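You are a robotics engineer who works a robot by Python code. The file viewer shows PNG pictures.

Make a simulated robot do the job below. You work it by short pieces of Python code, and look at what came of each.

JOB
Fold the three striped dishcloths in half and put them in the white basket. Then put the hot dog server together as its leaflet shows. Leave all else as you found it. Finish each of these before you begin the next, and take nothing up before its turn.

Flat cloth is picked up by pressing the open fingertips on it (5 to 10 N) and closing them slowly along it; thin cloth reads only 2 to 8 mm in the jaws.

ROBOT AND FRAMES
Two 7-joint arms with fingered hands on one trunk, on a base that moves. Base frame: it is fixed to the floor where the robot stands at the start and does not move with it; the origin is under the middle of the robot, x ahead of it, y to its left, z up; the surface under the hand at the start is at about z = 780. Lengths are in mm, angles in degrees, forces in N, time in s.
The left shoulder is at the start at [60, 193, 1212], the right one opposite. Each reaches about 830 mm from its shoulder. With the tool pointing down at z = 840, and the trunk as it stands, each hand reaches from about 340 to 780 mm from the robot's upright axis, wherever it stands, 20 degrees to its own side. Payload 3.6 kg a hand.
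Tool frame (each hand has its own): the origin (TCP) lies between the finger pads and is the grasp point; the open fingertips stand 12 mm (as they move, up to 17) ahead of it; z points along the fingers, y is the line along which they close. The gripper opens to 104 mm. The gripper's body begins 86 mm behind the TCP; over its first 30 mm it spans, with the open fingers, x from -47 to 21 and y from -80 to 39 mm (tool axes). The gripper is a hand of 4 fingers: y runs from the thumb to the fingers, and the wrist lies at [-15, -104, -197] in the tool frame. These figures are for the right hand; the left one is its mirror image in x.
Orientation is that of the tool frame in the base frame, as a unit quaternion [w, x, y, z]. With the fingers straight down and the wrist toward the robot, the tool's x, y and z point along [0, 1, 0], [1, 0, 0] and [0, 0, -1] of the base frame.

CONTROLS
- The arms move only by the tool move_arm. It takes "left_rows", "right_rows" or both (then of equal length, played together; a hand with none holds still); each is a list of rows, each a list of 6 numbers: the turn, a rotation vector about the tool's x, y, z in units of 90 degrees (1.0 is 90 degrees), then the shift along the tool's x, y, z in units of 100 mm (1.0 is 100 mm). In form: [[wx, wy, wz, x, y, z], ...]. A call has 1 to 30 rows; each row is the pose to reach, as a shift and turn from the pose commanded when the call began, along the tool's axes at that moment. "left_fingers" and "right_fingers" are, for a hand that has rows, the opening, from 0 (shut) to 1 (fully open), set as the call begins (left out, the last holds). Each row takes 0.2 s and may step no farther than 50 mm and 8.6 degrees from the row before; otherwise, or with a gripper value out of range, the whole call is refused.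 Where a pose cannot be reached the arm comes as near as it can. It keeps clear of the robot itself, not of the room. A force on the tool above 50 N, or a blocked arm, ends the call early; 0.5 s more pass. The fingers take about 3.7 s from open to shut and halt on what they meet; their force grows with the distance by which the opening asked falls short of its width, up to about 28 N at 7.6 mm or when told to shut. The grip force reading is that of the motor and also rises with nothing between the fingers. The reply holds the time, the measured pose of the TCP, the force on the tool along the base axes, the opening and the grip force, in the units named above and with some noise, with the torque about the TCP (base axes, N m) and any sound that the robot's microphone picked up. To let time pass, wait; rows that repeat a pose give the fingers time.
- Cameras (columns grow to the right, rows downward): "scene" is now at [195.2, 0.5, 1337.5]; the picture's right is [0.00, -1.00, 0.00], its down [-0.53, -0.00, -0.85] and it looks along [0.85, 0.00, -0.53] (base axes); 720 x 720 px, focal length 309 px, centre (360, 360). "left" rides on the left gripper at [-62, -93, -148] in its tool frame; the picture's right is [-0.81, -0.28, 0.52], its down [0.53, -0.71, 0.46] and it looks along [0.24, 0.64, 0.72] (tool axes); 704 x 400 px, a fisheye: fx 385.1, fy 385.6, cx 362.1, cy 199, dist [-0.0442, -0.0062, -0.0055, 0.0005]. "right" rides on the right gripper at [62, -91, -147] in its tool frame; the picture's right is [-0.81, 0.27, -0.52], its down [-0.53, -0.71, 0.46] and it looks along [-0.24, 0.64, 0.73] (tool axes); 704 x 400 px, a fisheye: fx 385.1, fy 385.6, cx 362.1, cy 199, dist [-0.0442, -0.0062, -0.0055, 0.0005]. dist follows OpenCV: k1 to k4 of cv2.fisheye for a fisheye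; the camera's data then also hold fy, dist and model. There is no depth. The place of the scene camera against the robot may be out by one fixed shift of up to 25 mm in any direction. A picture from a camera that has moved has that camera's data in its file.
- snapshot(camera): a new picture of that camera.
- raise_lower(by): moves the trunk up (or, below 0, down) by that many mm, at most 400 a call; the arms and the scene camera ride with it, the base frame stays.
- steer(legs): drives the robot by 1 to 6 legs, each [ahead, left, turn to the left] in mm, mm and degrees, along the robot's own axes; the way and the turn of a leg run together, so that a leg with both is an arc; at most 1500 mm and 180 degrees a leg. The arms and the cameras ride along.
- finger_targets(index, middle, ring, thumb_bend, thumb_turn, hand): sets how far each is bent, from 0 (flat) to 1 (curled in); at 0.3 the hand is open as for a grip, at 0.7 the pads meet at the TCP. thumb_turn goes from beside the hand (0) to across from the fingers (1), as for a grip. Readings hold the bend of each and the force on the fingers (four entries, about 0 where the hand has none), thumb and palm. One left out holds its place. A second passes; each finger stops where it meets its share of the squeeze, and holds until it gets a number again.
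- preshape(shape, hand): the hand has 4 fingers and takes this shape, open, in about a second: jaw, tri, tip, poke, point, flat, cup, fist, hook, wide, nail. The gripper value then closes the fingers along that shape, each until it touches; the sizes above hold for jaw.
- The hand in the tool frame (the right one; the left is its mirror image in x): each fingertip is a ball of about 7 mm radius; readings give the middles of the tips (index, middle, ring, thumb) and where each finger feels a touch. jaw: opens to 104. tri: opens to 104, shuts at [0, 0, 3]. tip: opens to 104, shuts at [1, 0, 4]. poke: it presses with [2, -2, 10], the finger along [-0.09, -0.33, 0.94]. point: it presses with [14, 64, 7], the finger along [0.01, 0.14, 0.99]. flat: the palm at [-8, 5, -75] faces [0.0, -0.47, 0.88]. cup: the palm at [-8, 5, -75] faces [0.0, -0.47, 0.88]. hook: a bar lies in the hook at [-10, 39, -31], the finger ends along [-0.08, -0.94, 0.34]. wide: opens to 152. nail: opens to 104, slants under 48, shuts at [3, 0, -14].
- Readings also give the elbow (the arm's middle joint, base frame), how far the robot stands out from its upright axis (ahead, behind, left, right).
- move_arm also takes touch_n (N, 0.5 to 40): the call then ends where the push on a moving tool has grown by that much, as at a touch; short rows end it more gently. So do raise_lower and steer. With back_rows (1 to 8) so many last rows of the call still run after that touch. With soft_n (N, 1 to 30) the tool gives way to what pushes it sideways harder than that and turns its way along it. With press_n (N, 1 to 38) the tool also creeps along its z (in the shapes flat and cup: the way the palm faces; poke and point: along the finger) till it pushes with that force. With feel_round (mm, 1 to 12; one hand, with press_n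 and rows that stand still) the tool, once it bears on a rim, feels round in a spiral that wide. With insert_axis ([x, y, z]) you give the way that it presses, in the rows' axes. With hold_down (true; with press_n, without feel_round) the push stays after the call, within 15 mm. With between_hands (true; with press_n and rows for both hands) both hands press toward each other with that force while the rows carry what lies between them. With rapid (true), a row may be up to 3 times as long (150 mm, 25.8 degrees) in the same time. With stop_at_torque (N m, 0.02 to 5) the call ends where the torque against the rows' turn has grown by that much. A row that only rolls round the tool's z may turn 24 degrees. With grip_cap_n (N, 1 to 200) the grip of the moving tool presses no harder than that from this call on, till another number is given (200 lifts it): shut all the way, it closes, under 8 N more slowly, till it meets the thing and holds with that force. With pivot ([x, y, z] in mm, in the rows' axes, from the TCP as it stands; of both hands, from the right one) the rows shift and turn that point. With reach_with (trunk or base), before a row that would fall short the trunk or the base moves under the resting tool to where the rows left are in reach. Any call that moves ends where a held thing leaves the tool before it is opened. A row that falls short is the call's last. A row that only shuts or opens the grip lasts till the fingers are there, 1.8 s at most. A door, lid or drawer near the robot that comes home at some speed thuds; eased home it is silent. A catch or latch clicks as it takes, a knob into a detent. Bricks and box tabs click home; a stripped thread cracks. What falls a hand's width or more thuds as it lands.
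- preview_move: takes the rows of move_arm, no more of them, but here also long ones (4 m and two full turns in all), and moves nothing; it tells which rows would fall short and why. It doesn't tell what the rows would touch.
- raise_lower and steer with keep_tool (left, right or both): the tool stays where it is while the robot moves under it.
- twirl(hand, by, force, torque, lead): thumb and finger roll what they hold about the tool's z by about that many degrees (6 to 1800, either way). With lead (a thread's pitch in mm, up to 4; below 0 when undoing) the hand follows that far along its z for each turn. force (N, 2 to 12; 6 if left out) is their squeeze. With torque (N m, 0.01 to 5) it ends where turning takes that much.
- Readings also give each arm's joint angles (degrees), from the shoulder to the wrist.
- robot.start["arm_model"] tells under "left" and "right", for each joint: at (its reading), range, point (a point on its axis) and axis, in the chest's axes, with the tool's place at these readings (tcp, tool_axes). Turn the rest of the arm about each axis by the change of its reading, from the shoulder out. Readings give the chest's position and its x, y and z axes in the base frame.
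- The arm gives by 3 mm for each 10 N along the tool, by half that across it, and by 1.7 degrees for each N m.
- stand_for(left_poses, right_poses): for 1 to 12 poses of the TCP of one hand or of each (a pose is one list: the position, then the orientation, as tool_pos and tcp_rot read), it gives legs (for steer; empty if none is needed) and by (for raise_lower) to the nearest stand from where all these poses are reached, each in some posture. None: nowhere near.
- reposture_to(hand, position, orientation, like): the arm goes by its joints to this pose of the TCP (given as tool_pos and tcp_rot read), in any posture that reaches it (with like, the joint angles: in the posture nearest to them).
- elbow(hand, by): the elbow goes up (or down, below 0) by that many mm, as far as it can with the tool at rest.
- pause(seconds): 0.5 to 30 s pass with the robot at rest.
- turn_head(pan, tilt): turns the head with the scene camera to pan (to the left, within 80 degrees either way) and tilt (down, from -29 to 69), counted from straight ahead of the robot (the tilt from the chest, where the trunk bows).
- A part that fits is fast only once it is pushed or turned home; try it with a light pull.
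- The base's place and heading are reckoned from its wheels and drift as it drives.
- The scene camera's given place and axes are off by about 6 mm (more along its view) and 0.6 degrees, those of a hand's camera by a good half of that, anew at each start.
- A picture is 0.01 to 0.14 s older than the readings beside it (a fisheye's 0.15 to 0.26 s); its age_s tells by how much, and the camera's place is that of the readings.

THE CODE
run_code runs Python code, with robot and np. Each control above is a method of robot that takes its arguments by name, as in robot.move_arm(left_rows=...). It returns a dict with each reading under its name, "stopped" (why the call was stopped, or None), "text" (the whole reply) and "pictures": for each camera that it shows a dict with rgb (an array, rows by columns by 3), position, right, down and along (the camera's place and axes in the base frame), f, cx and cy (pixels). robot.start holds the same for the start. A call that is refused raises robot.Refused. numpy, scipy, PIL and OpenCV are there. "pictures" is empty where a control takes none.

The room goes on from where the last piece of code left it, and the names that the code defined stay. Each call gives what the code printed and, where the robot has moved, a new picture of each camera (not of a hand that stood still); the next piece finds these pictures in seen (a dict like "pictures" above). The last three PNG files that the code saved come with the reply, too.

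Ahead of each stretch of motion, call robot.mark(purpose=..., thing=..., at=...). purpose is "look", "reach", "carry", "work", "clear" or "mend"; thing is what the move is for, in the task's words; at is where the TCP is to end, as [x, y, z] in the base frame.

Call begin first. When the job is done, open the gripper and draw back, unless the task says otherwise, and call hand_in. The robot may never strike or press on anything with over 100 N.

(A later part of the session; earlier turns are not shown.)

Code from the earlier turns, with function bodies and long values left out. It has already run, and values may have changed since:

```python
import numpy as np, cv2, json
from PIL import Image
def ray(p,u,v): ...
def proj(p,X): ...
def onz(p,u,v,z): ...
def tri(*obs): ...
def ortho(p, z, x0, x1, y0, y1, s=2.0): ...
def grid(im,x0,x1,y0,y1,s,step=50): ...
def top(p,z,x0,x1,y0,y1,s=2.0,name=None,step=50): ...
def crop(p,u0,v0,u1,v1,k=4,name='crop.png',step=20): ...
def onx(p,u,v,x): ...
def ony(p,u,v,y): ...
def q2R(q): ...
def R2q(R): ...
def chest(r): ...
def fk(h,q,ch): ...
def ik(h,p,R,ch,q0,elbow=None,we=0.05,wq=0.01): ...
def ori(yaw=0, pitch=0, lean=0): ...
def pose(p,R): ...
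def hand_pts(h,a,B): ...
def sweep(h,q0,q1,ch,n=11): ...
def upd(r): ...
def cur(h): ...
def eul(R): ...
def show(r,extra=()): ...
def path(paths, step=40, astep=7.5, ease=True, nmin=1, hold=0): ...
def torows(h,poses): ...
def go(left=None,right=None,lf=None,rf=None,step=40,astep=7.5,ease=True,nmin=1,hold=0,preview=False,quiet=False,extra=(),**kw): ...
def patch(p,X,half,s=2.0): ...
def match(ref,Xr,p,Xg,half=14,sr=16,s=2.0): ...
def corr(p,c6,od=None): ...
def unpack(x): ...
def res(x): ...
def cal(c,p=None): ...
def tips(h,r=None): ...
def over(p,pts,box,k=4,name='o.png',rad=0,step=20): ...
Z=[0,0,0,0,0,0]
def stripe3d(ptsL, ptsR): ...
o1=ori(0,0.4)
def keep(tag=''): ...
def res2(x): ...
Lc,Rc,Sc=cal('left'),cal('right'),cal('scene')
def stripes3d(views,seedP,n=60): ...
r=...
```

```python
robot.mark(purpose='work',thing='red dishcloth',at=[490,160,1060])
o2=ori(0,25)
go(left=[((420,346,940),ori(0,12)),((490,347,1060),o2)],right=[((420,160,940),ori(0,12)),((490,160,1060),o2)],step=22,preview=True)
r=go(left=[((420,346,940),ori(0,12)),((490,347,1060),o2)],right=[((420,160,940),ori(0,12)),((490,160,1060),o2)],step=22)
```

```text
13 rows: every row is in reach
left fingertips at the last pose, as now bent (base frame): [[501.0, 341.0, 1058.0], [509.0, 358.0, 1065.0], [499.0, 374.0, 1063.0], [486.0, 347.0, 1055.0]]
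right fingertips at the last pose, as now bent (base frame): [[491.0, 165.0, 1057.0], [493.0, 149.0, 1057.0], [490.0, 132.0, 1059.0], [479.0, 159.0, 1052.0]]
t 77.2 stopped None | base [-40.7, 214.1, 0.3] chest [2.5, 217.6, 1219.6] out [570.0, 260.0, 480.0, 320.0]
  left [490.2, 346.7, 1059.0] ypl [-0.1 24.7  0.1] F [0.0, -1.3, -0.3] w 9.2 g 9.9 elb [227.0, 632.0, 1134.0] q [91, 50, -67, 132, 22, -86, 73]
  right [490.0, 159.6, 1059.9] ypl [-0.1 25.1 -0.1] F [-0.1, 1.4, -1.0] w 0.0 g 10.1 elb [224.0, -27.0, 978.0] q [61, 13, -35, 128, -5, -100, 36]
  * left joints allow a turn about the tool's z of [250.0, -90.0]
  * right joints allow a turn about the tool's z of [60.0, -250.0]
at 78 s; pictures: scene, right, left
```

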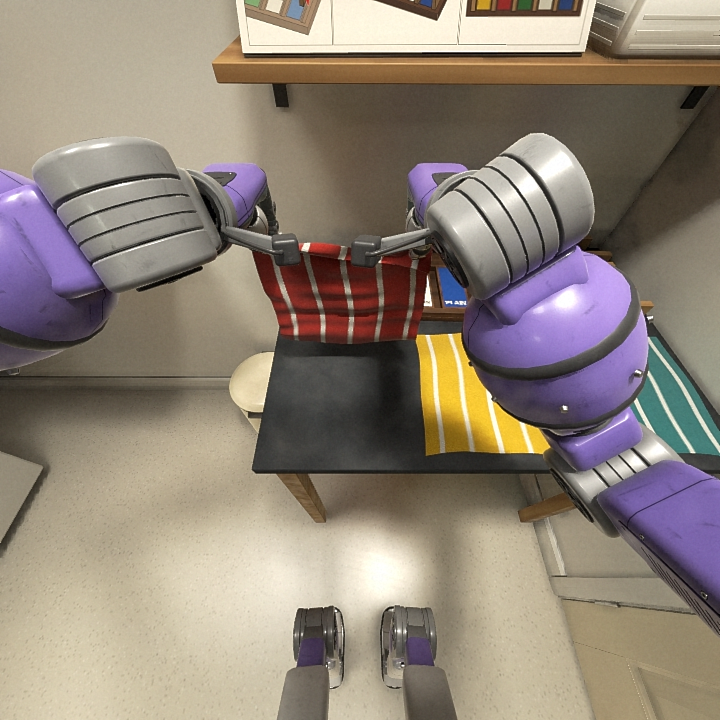

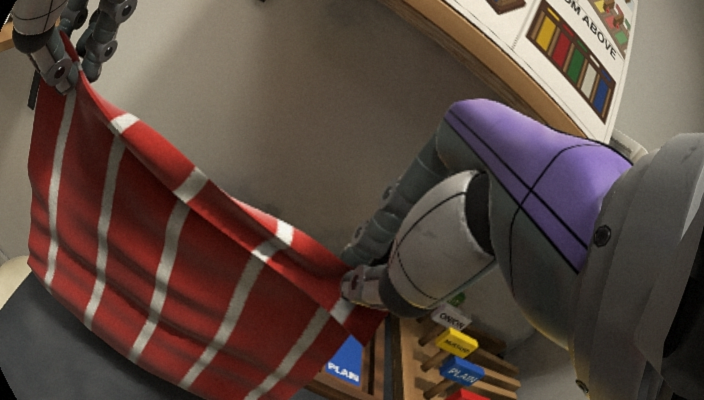

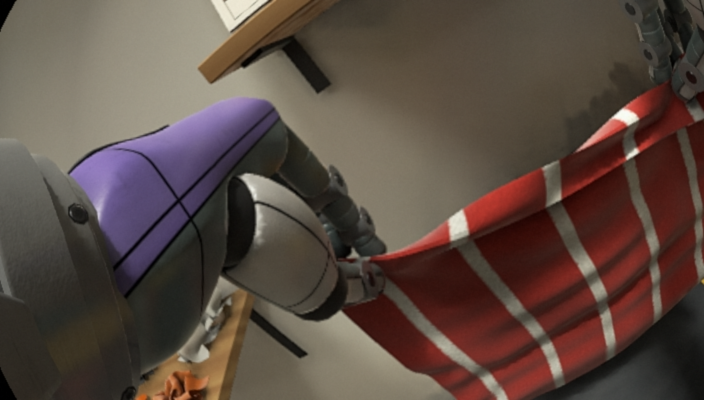

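```python
keep('redhang')
Lc,Rc,Sc=cal('left'),cal('right'),cal('scene')
crop(seen['scene'],230,210,450,370,6,'a.png');crop(seen['right'],0,0,420,400,3,'b.png');crop(seen['left'],320,40,704,400,3,'c.png')
```

```text
at 78 s; pictures: a.png, b.png, c.png
```

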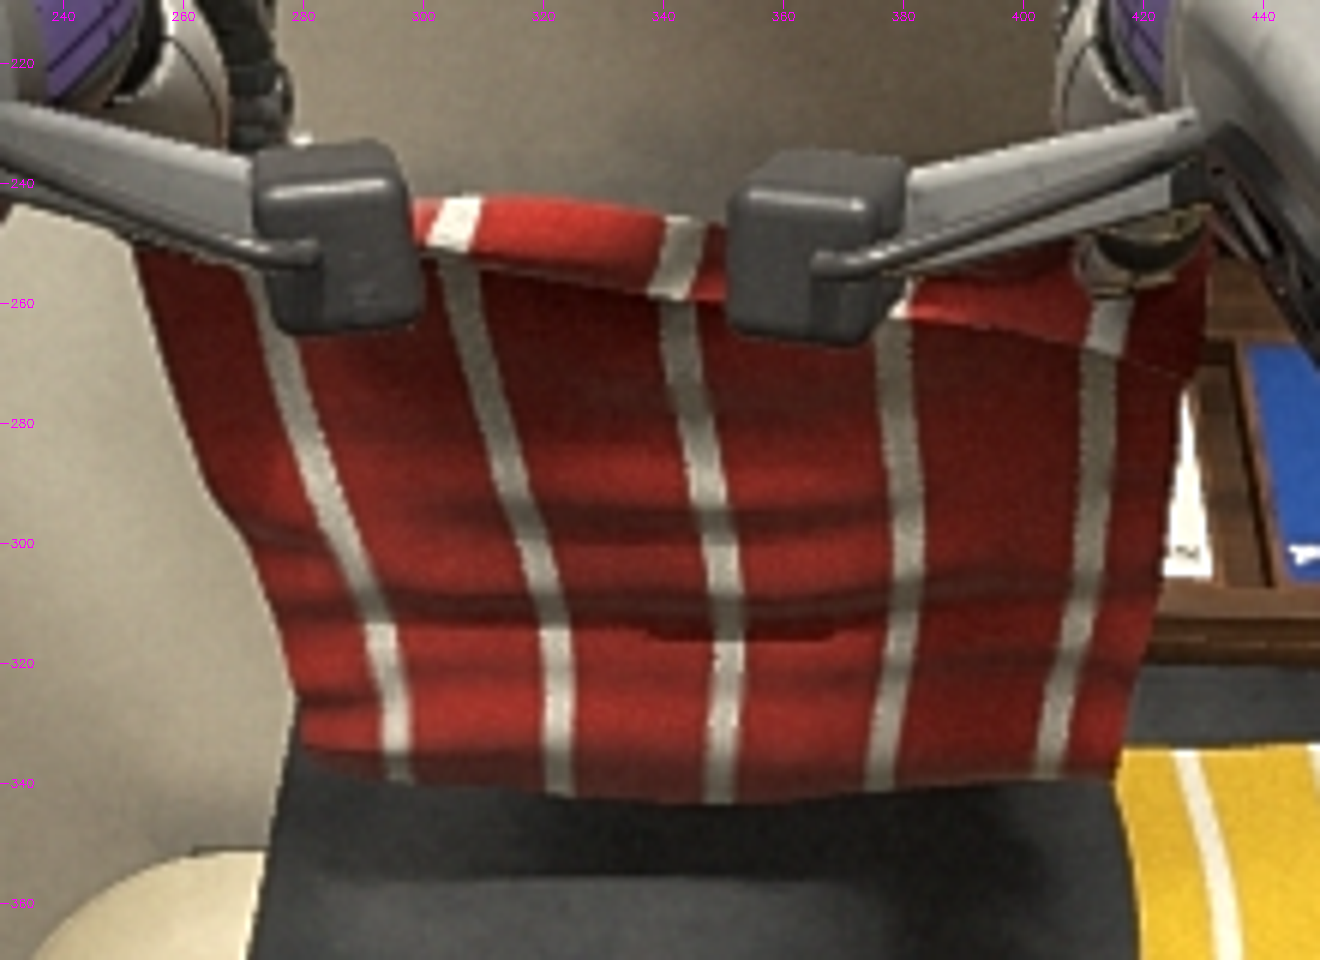

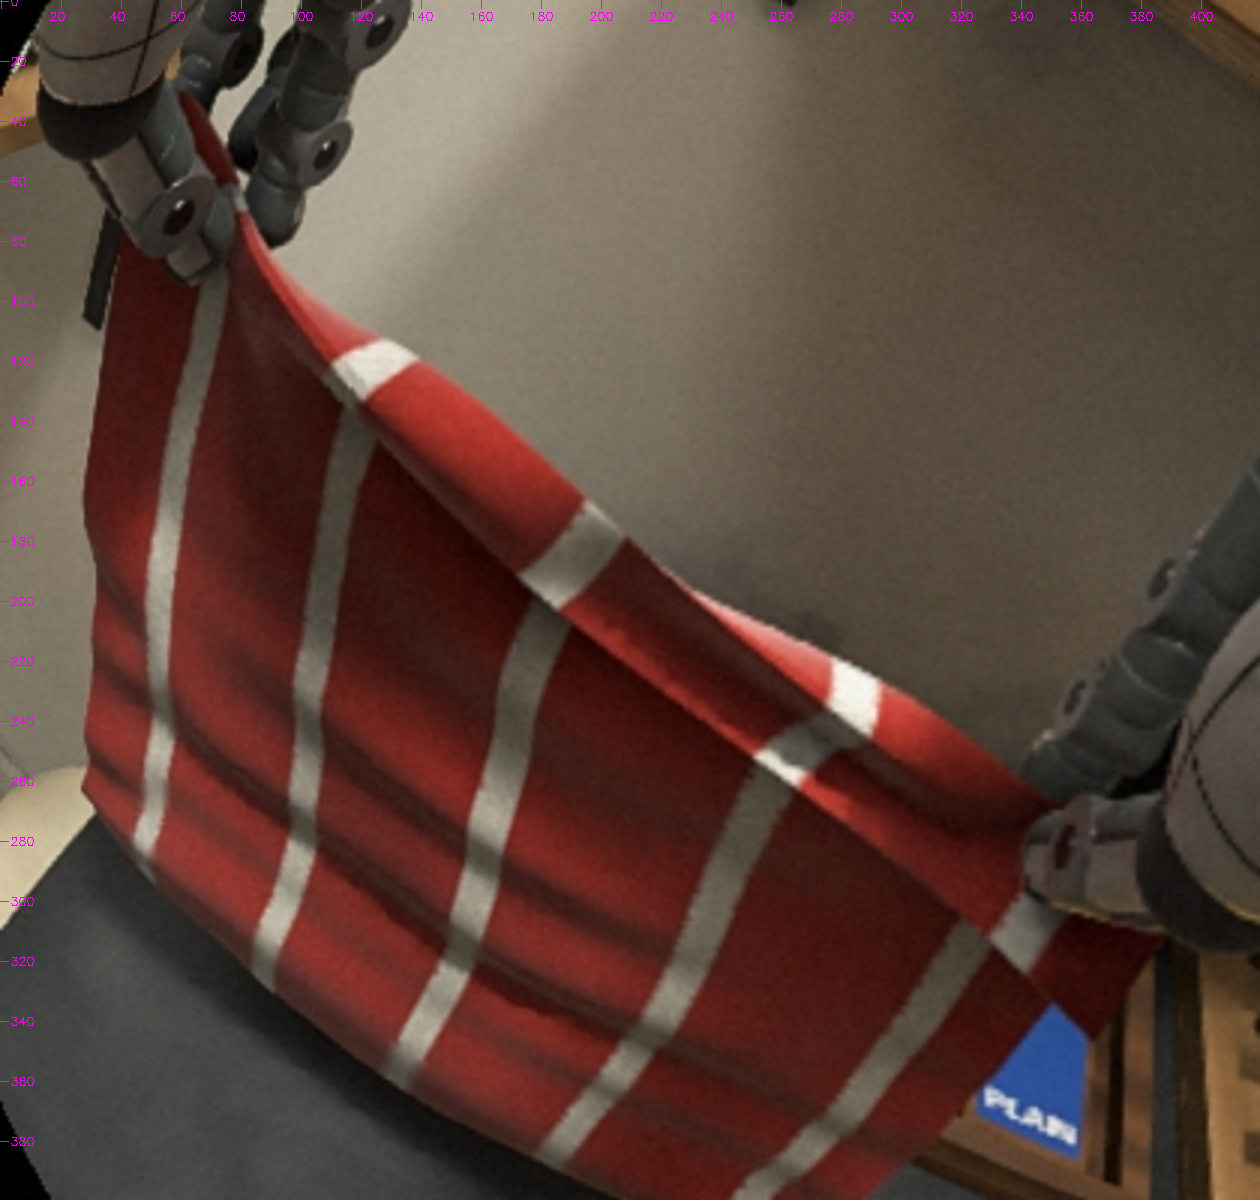

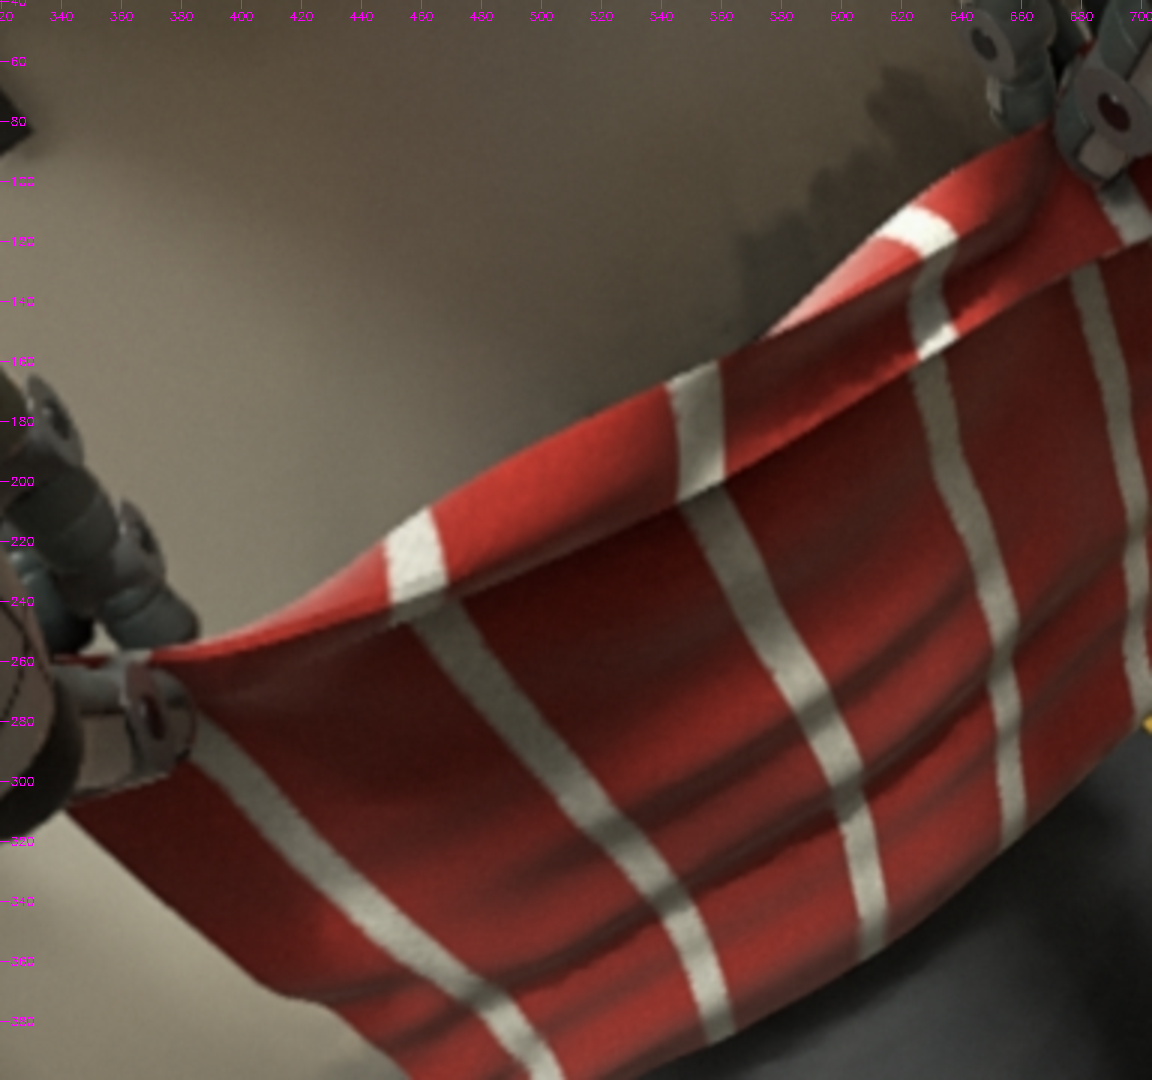

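```python
print('b1',tri((Rc,48,287),(Sc,295.5,339)))
print('b2',tri((Lc,560,385),(Rc,88,327),(Sc,322,341.5)))
print('b3',tri((Lc,610,359),(Rc,133,360),(Sc,349,343)))
print('b4',tri((Lc,657,321),(Rc,183,388),(Sc,376,341)))
print('b5',tri((Lc,700,280),(Sc,403,339)))
print('t2',tri((Lc,459,239),(Rc,116,127),(Sc,305,251)))
print('t3',tri((Lc,553,203),(Rc,180,197),(Sc,341,259)))
print('t4',tri((Lc,631,155),(Rc,259,257),(Sc,378,262)))
print('t5',tri((Lc,699,119),(Rc,336,318),(Sc,413,268)))
```

```text
b1 (array([504.9, 349.2, 844.7]), array([0.8, 0.8]))
b2 (array([499.4, 296.6, 843.9]), array([1.2, 0.7, 1.9]))
b3 (array([497.3, 246.8, 842.3]), array([1.2, 1.7, 1.2]))
b4 (array([492.8, 197. , 855.4]), array([0.9, 0.8, 1.5]))
b5 (array([484.7, 149.9, 873.1]), array([2.4, 2.4]))
t2 (array([ 482.5,  299.6, 1053.1]), array([0.8, 0.4, 0.8]))
t3 (array([ 486.4,  253.7, 1038.3]), array([0.1, 0.3, 0.4]))
t4 (array([ 484.7,  204.3, 1035.1]), array([0.5, 0.4, 0.4]))
t5 (array([ 470.4,  158.7, 1036.9]), array([0.3, 0.1, 0.3]))
at 78 s; pictures: none, as the robot has not moved
```

```python
robot.mark(purpose='mend',thing='red dishcloth',at=[372,166,795])
Lw=[((545,350,1045),ori(0,18)),((572,350,1016),ori(0,14)),((545,350,978),ori(0,12)),((400,350,845),ori(0,3)),((345,350,806),o1)]
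Rw=[((548,166,1025),ori(0,18)),((580,166,988),ori(0,14)),((553,166,952),ori(0,12)),((425,166,838),ori(0,3)),((372,166,806),o1)]
r=go(left=Lw,right=Rw,step=20)
```

```text
t 83.4 stopped None | base [-40.7, 214.1, 0.3] chest [2.4, 217.6, 1219.9] out [460.0, 260.0, 490.0, 360.0]
  left [345.4, 349.4, 805.5] ypl [0.1 0.6 0.3] F [0.5, 0.1, 0.2] w 9.0 g 10.0 elb [158.0, 639.0, 1048.0] q [63, 52, -82, 130, 8, -78, 84]
  right [371.0, 165.8, 806.0] ypl [ 0.   0.3 -0.2] F [-0.3, 0.2, -0.1] w 0.0 g 10.0 elb [98.0, -72.0, 924.0] q [35, 22, -46, 121, -5, -88, 50]
  * left joints allow a turn about the tool's z of [70.0, -50.0]
  * right joints allow a turn about the tool's z of [60.0, -250.0]
at 83 s; pictures: scene, right, left
```

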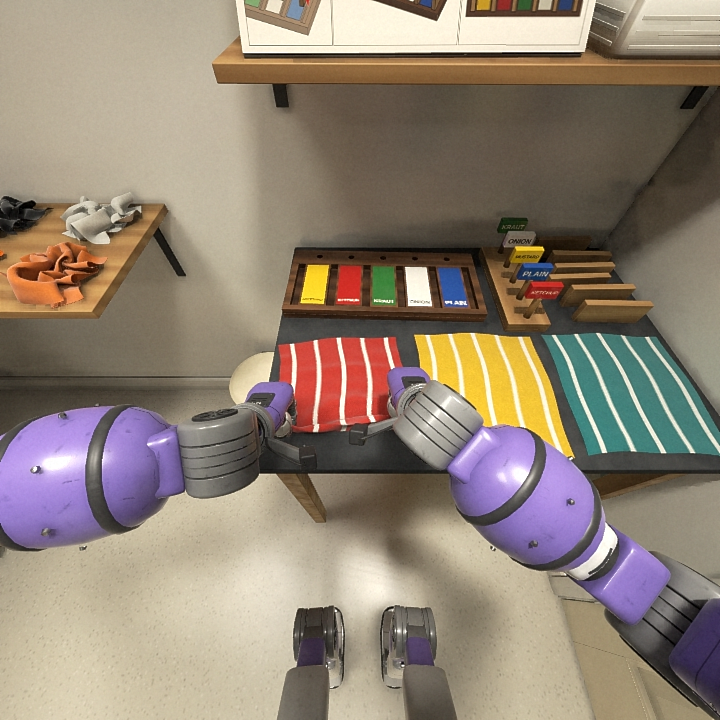

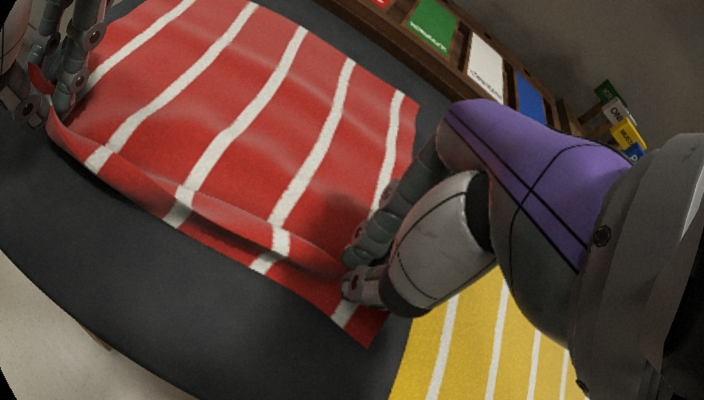

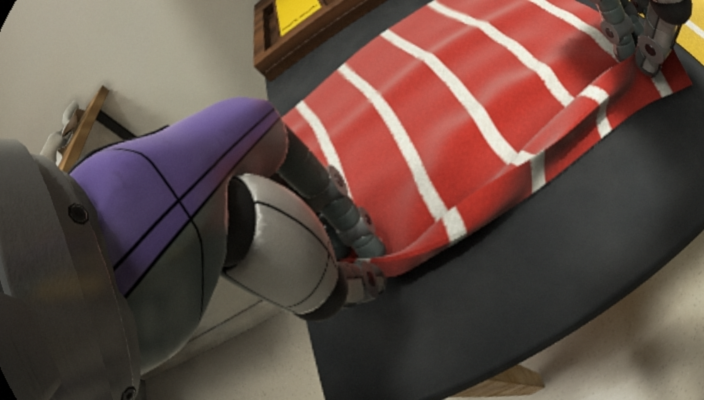

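```python
r=go(left=[((342,349,796),ori(0,0))],right=[((368,166,796),ori(0,0))],step=10,quiet=True)
r=upd(robot.move_arm(left_rows=[Z]*4,right_rows=[Z]*4,press_n=5))
pl,Rl=cur('left');pr,Rr=cur('right')
r=go(left=[(pl+[-12,0,0],Rl)],right=[(pr+[-24,0,0],Rr)],nmin=9,ease=False,lf=0.4,rf=0.55,press_n=5,grip_cap_n=200,extra=('moment','fingertips'))
pl,Rl=cur('left');pr,Rr=cur('right')
r=go(left=[(pl+[0,0,25],o1),(pl+[8,0,55],o1)],right=[(pr+[0,0,25],o1),(pr+[8,0,55],o1)],step=14)
```

```text
t 87.6 stopped None | base [-40.6, 214.1, 0.3] chest [2.4, 217.6, 1220.0] out [450.0, 260.0, 480.0, 370.0]
  left [332.0, 349.0, 792.7] ypl [ 0.2  0.5 -0.3] F [2.8, 0.0, 6.2] w 43.4 g 0.1 elb [151.0, 638.0, 1041.0] q [61, 52, -83, 130, 5, -79, 85]
      moment [0.05, -0.2, -0.04]
      fingertips [[-6.1, 28.1, 4.0], [10.8, 32.0, 4.7], [26.8, 28.1, 0.3], [-0.1, -28.8, 3.4]]
  right [345.9, 166.0, 791.7] ypl [0.2 0.2 0.3] F [2.7, -0.1, 5.3] w 55.2 g 0.0 elb [76.0, -76.0, 921.0] q [31, 23, -48, 123, -9, -87, 52]
      moment [0.0, -0.16, 0.02]
      fingertips [[5.7, 35.9, 3.9], [-10.2, 32.6, 3.0], [-27.6, 36.2, 0.7], [0.0, -35.1, 3.3]]
  * right_touch [None, None, None, [4.2, -39.1, 12.1]]
  * left joints allow a turn about the tool's z of [70.0, -50.0]
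  * right joints allow a turn about the tool's z of [60.0, -260.0]
t 89.3 stopped None | base [-40.7, 214.1, 0.3] chest [2.4, 217.7, 1220.0] out [460.0, 260.0, 490.0, 360.0]
  left [338.2, 349.5, 845.7] ypl [-0.5 -0.4  0.2] F [0.1, -0.2, -0.4] w 41.7 g 0.1 elb [161.0, 645.0, 1060.0] q [65, 54, -78, 137, 14, -84, 81]
  right [352.8, 165.9, 845.0] ypl [ 0.2  0.1 -0.2] F [-0.4, 0.2, -0.5] w 56.6 g 0.0 elb [98.0, -67.0, 922.1] q [35, 21, -45, 129, -5, -97, 48]
  * left joints allow a turn about the tool's z of [260.0, -80.0]
  * right joints allow a turn about the tool's z of [60.0, -260.0]
at 89 s; pictures: scene, right, left
```

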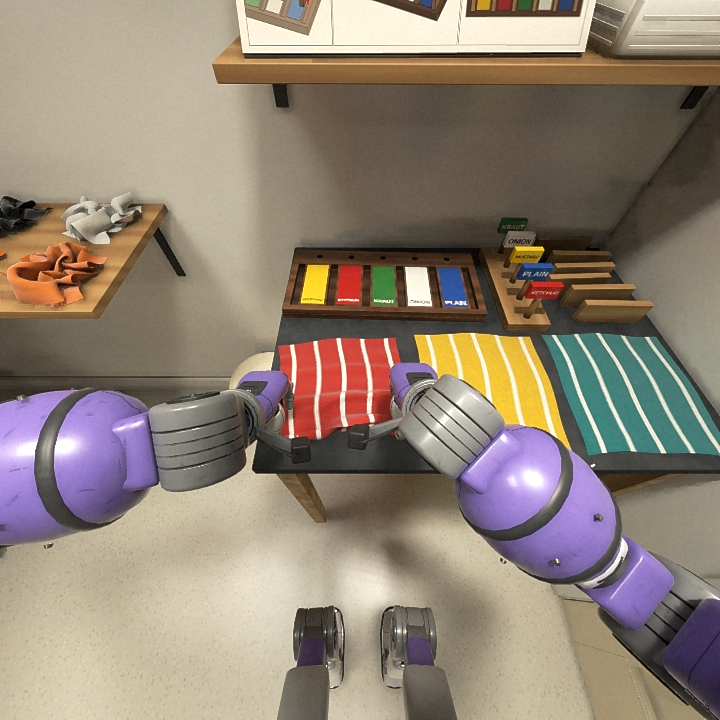

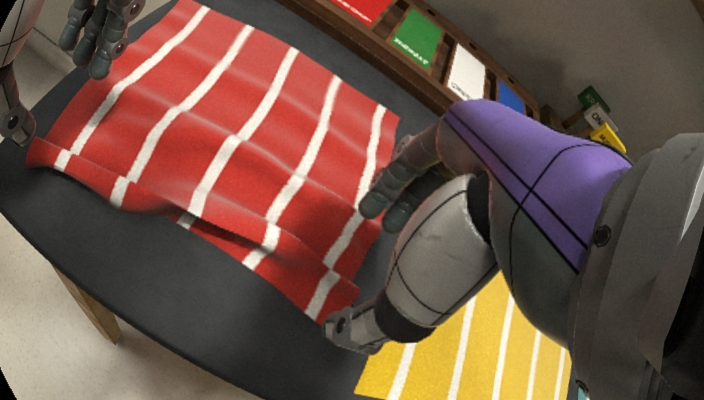

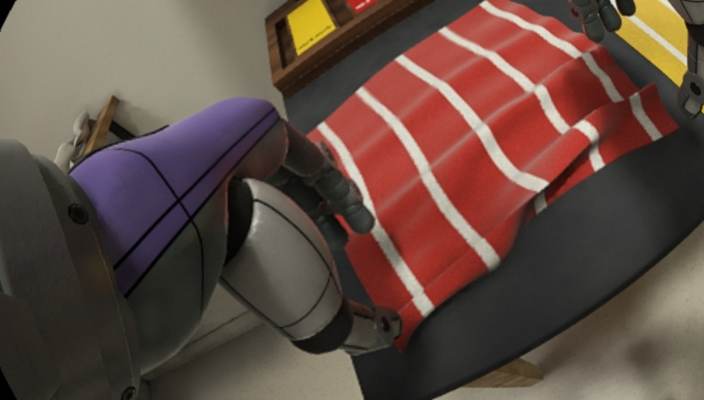

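```python
keep('redflat')
Lc,Rc,Sc=cal('left'),cal('right'),cal('scene')
a=top(Sc,782,290,600,110,420,3,None);b=top(Rc,782,290,600,110,420,3,None)
Image.fromarray(np.hstack([a,b])).save('a.png')
crop(seen['right'],0,0,420,340,3,'b.png');crop(seen['left'],300,0,704,360,3,'c.png')
```

```text
at 89 s; pictures: a.png, b.png, c.png
```

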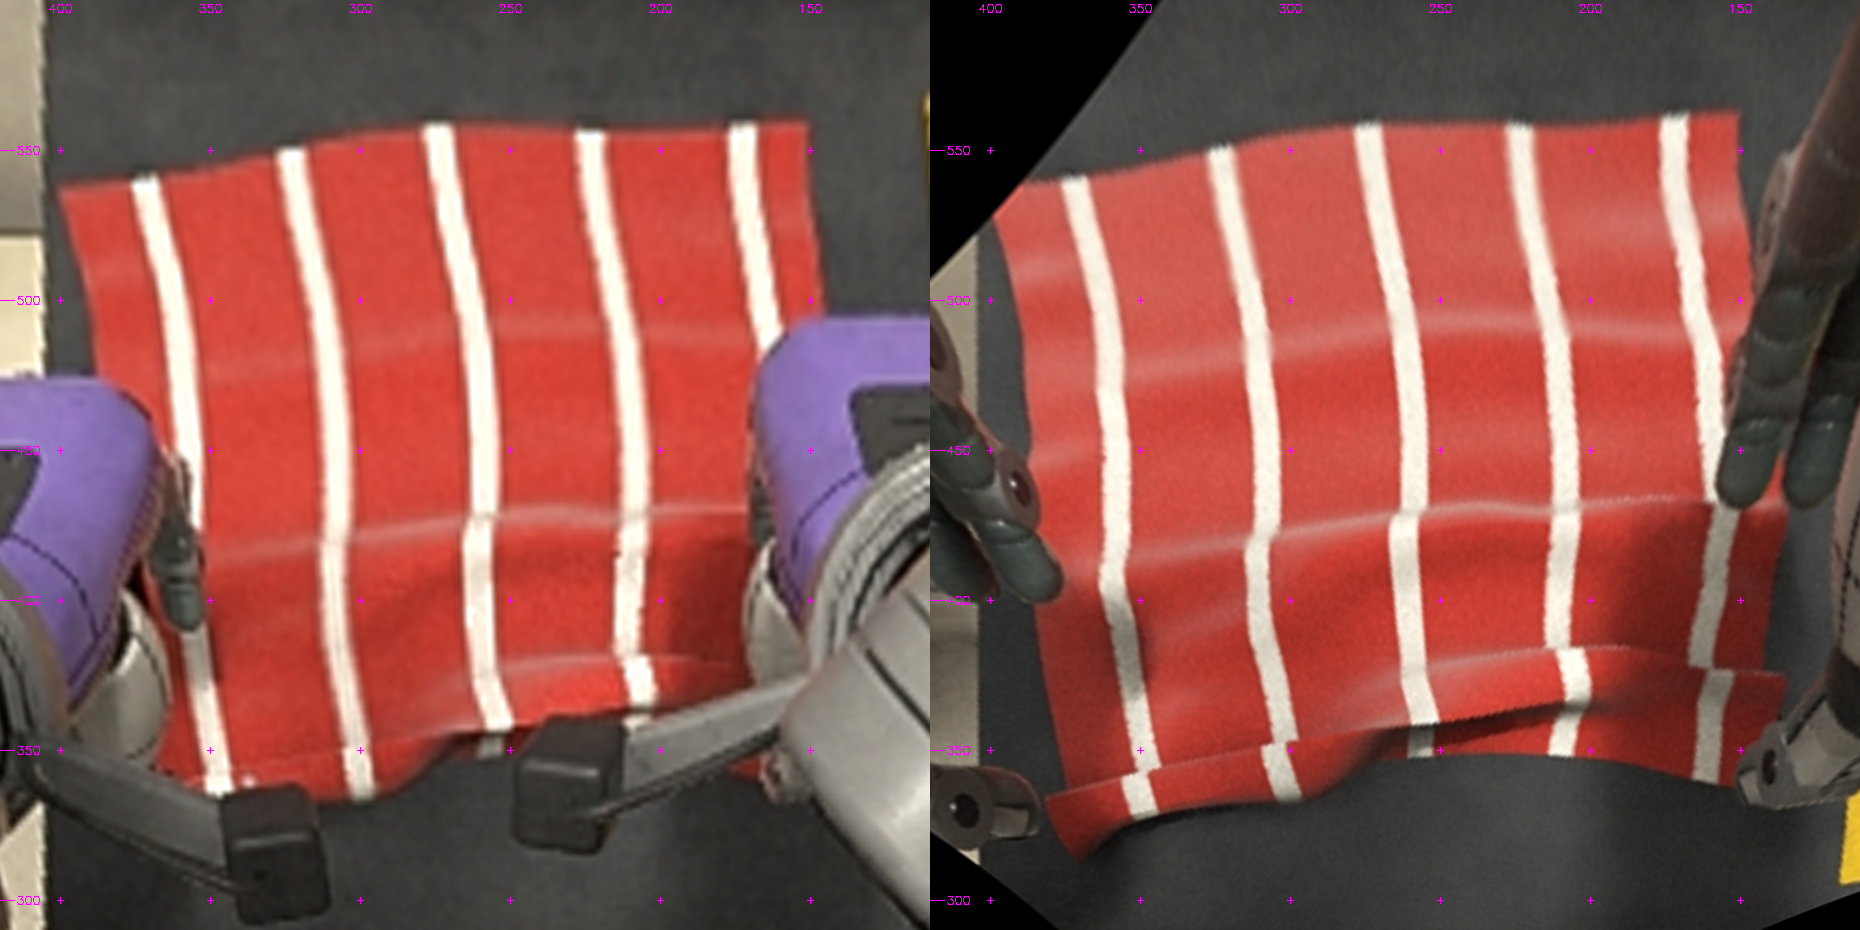

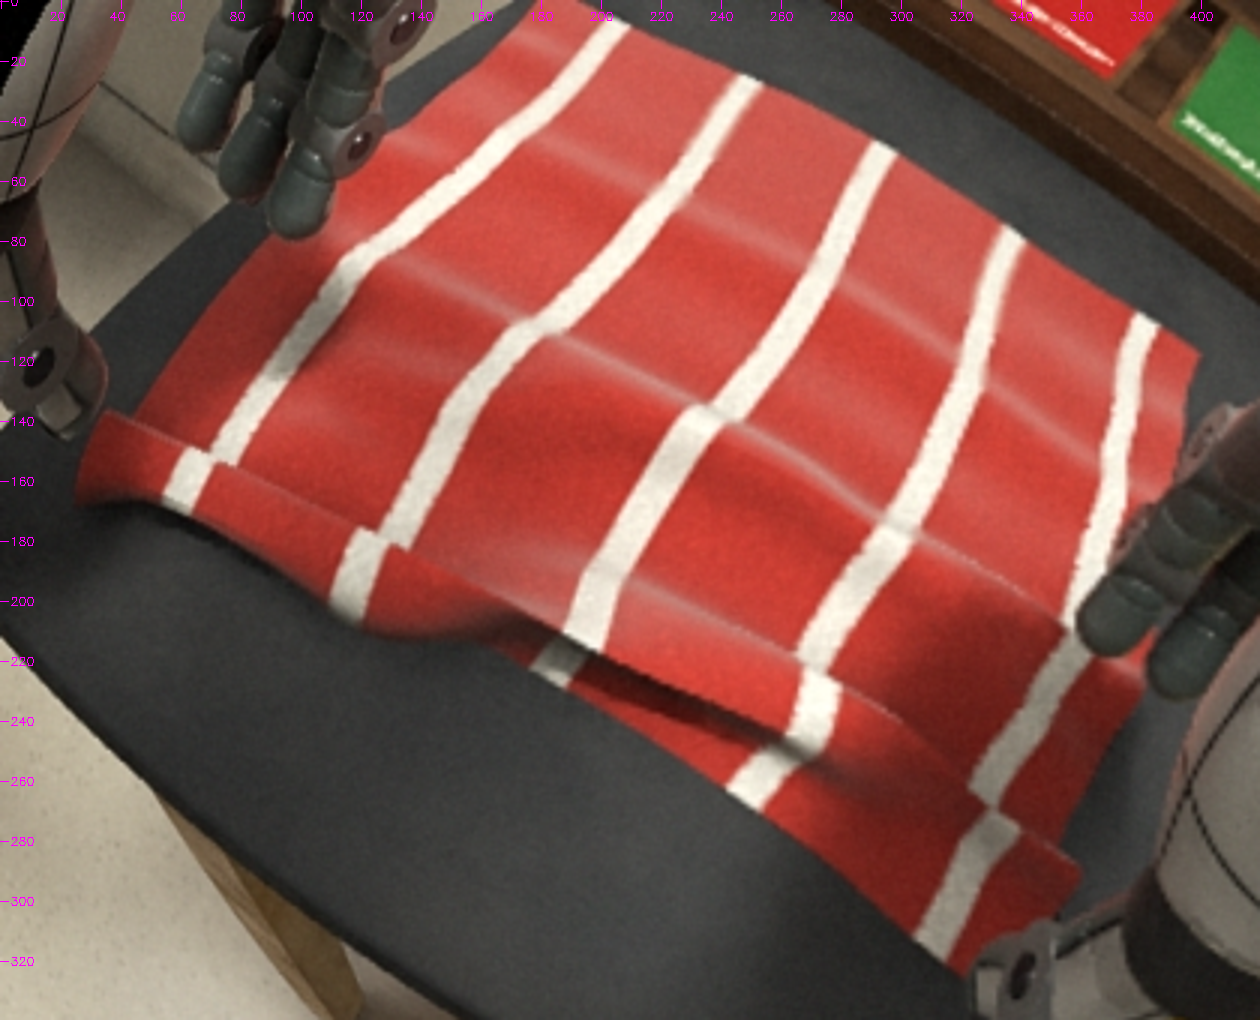

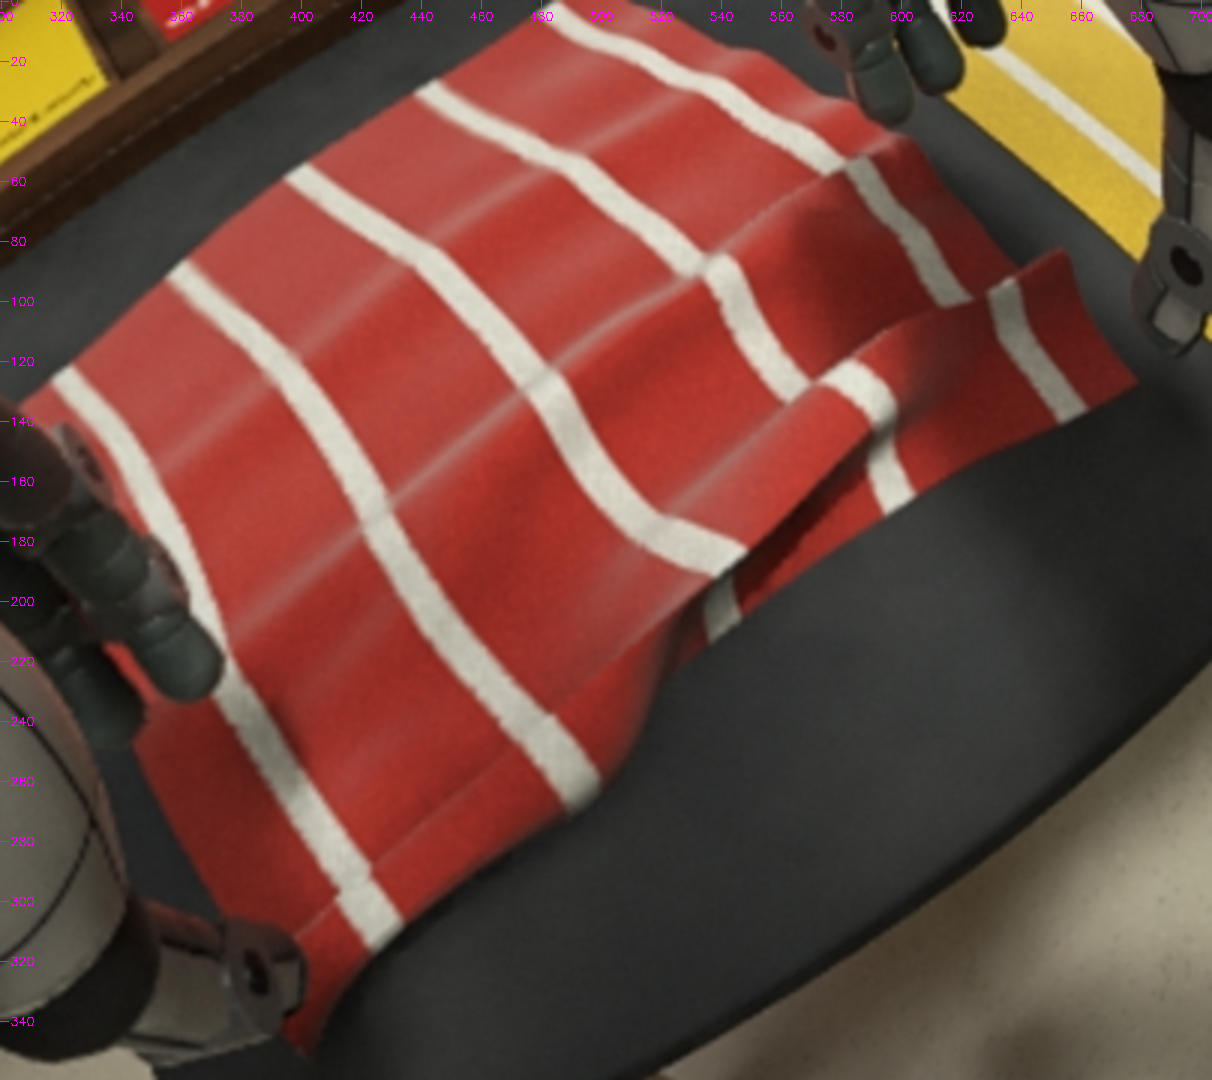

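```python
robot.mark(purpose='reach',thing='red dishcloth',at=[430,167,792])
o3=ori(6,0.5)
r=go(left=[((385,353,850),o3),((410,354,835),o3),((410,354,797),o3)],right=[((402,167,850),o3),((430,167,837),o3),((430,167,797),o3)],lf=0.87,rf=0.87,step=11,quiet=True)
r=upd(robot.move_arm(left_rows=[Z]*5,right_rows=[Z]*5,press_n=6));show(r,('moment',))
robot.mark(purpose='work',thing='red dishcloth',at=[430,167,792])
r=upd(robot.move_arm(left_rows=[Z]*3,right_rows=[Z]*3,press_n=5,left_fingers=0.3,right_fingers=0.3));show(r,('moment','fingertips'))
```

```text
t 93.6 stopped None | base [-40.7, 214.1, 0.3] chest [1.3, 217.7, 1220.0] out [540.0, 260.0, 460.0, 350.0]
  left [410.8, 353.8, 792.0] ypl [6.2 0.8 0.2] F [-1.6, 1.6, 6.8] w 90.4 g 0.3 elb [182.0, 615.0, 1039.0] q [66, 46, -78, 117, 12, -76, 82]
      moment [0.04, -0.16, 0.02]
  right [430.0, 167.0, 791.6] ypl [5.6 0.6 0. ] F [-1.6, -0.7, 6.4] w 89.3 g 0.1 elb [128.0, -62.0, 930.0] q [41, 20, -43, 109, 2, -78, 42]
      moment [-0.06, -0.12, -0.01]
  * left_mean force [-0.22, 0.5, 3.98]
  * right_mean force [-0.71, -0.17, 3.77]
  * left joints allow a turn about the tool's z of [60.0, -100.0]
  * right joints allow a turn about the tool's z of [70.0, -220.0]
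t 96.5 stopped None | base [-40.7, 214.1, 0.3] chest [2.0, 217.8, 1220.0] out [520.0, 260.0, 460.0, 350.0]
  left [411.2, 354.1, 791.8] ypl [6.3 0.7 0.3] F [1.8, 0.8, 6.5] w 17.4 g 1.1 elb [181.0, 616.0, 1039.0] q [66, 46, -78, 117, 12, -76, 83]
      moment [-0.08, -0.04, -0.01]
      fingertips [[-5.0, 9.0, 3.9], [10.5, 21.9, 3.2], [27.0, 11.9, 0.6], [-1.7, -9.7, 2.6]]
  right [431.4, 167.2, 793.8] ypl [ 5.7  1.1 -0. ] F [1.8, 1.7, 6.1] w 3.6 g 0.7 elb [128.0, -62.0, 931.0] q [41, 20, -43, 109, 2, -78, 42]
      moment [-0.04, -0.12, 0.0]
      fingertips [[5.7, -3.4, 1.8], [-10.8, 3.6, 4.1], [-28.1, 0.5, -0.3], [-0.1, -20.4, 2.8]]
  * left_mean force [1.86, 0.89, 6.59]
  * right_mean force [1.23, 0.94, 7.02]
  * left joints allow a turn about the tool's z of [60.0, -100.0]
  * right joints allow a turn about the tool's z of [70.0, -220.0]
at 97 s; pictures: scene, right, left
```

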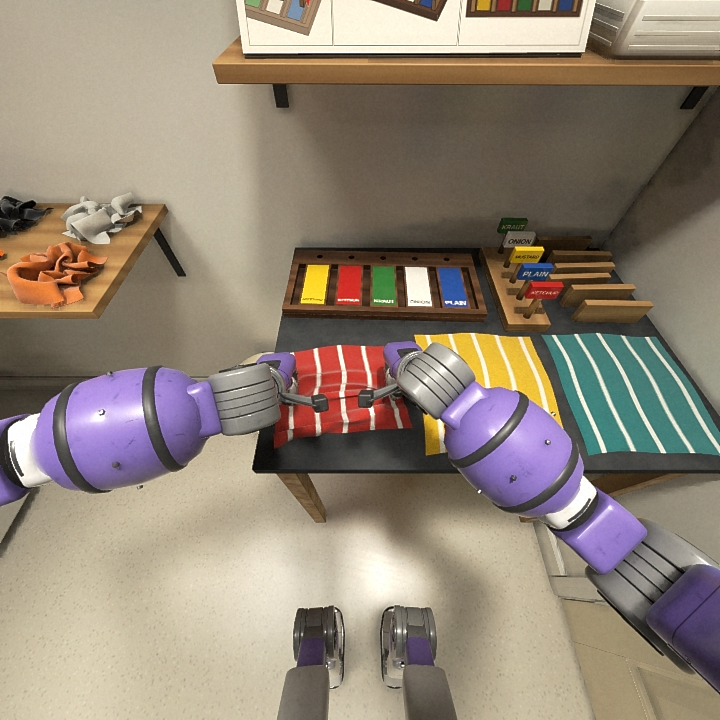

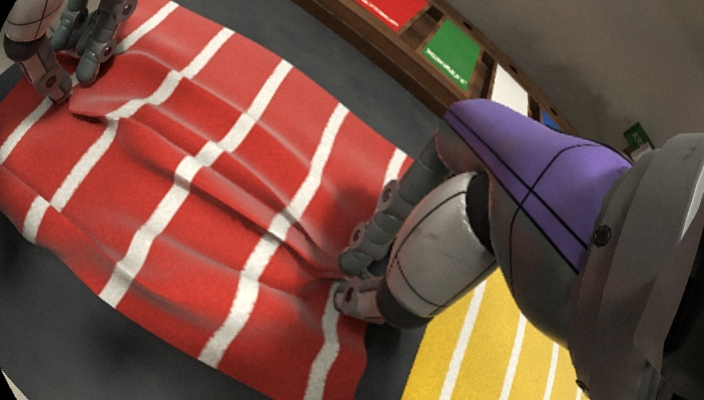

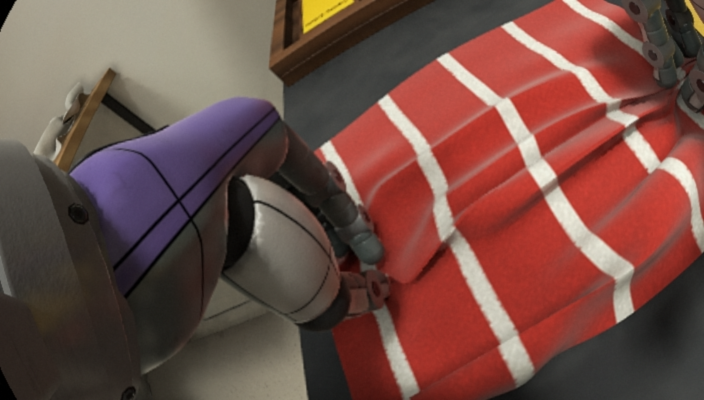

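```python
keep('redpinch3')
Lc,Rc,Sc=cal('left'),cal('right'),cal('scene')
top(Sc,782,290,600,110,420,3,'a.png')
crop(seen['right'],0,0,440,400,3,'b.png');crop(seen['left'],300,0,704,400,3,'c.png')
```

```text
at 97 s; pictures: a.png, b.png, c.png
```

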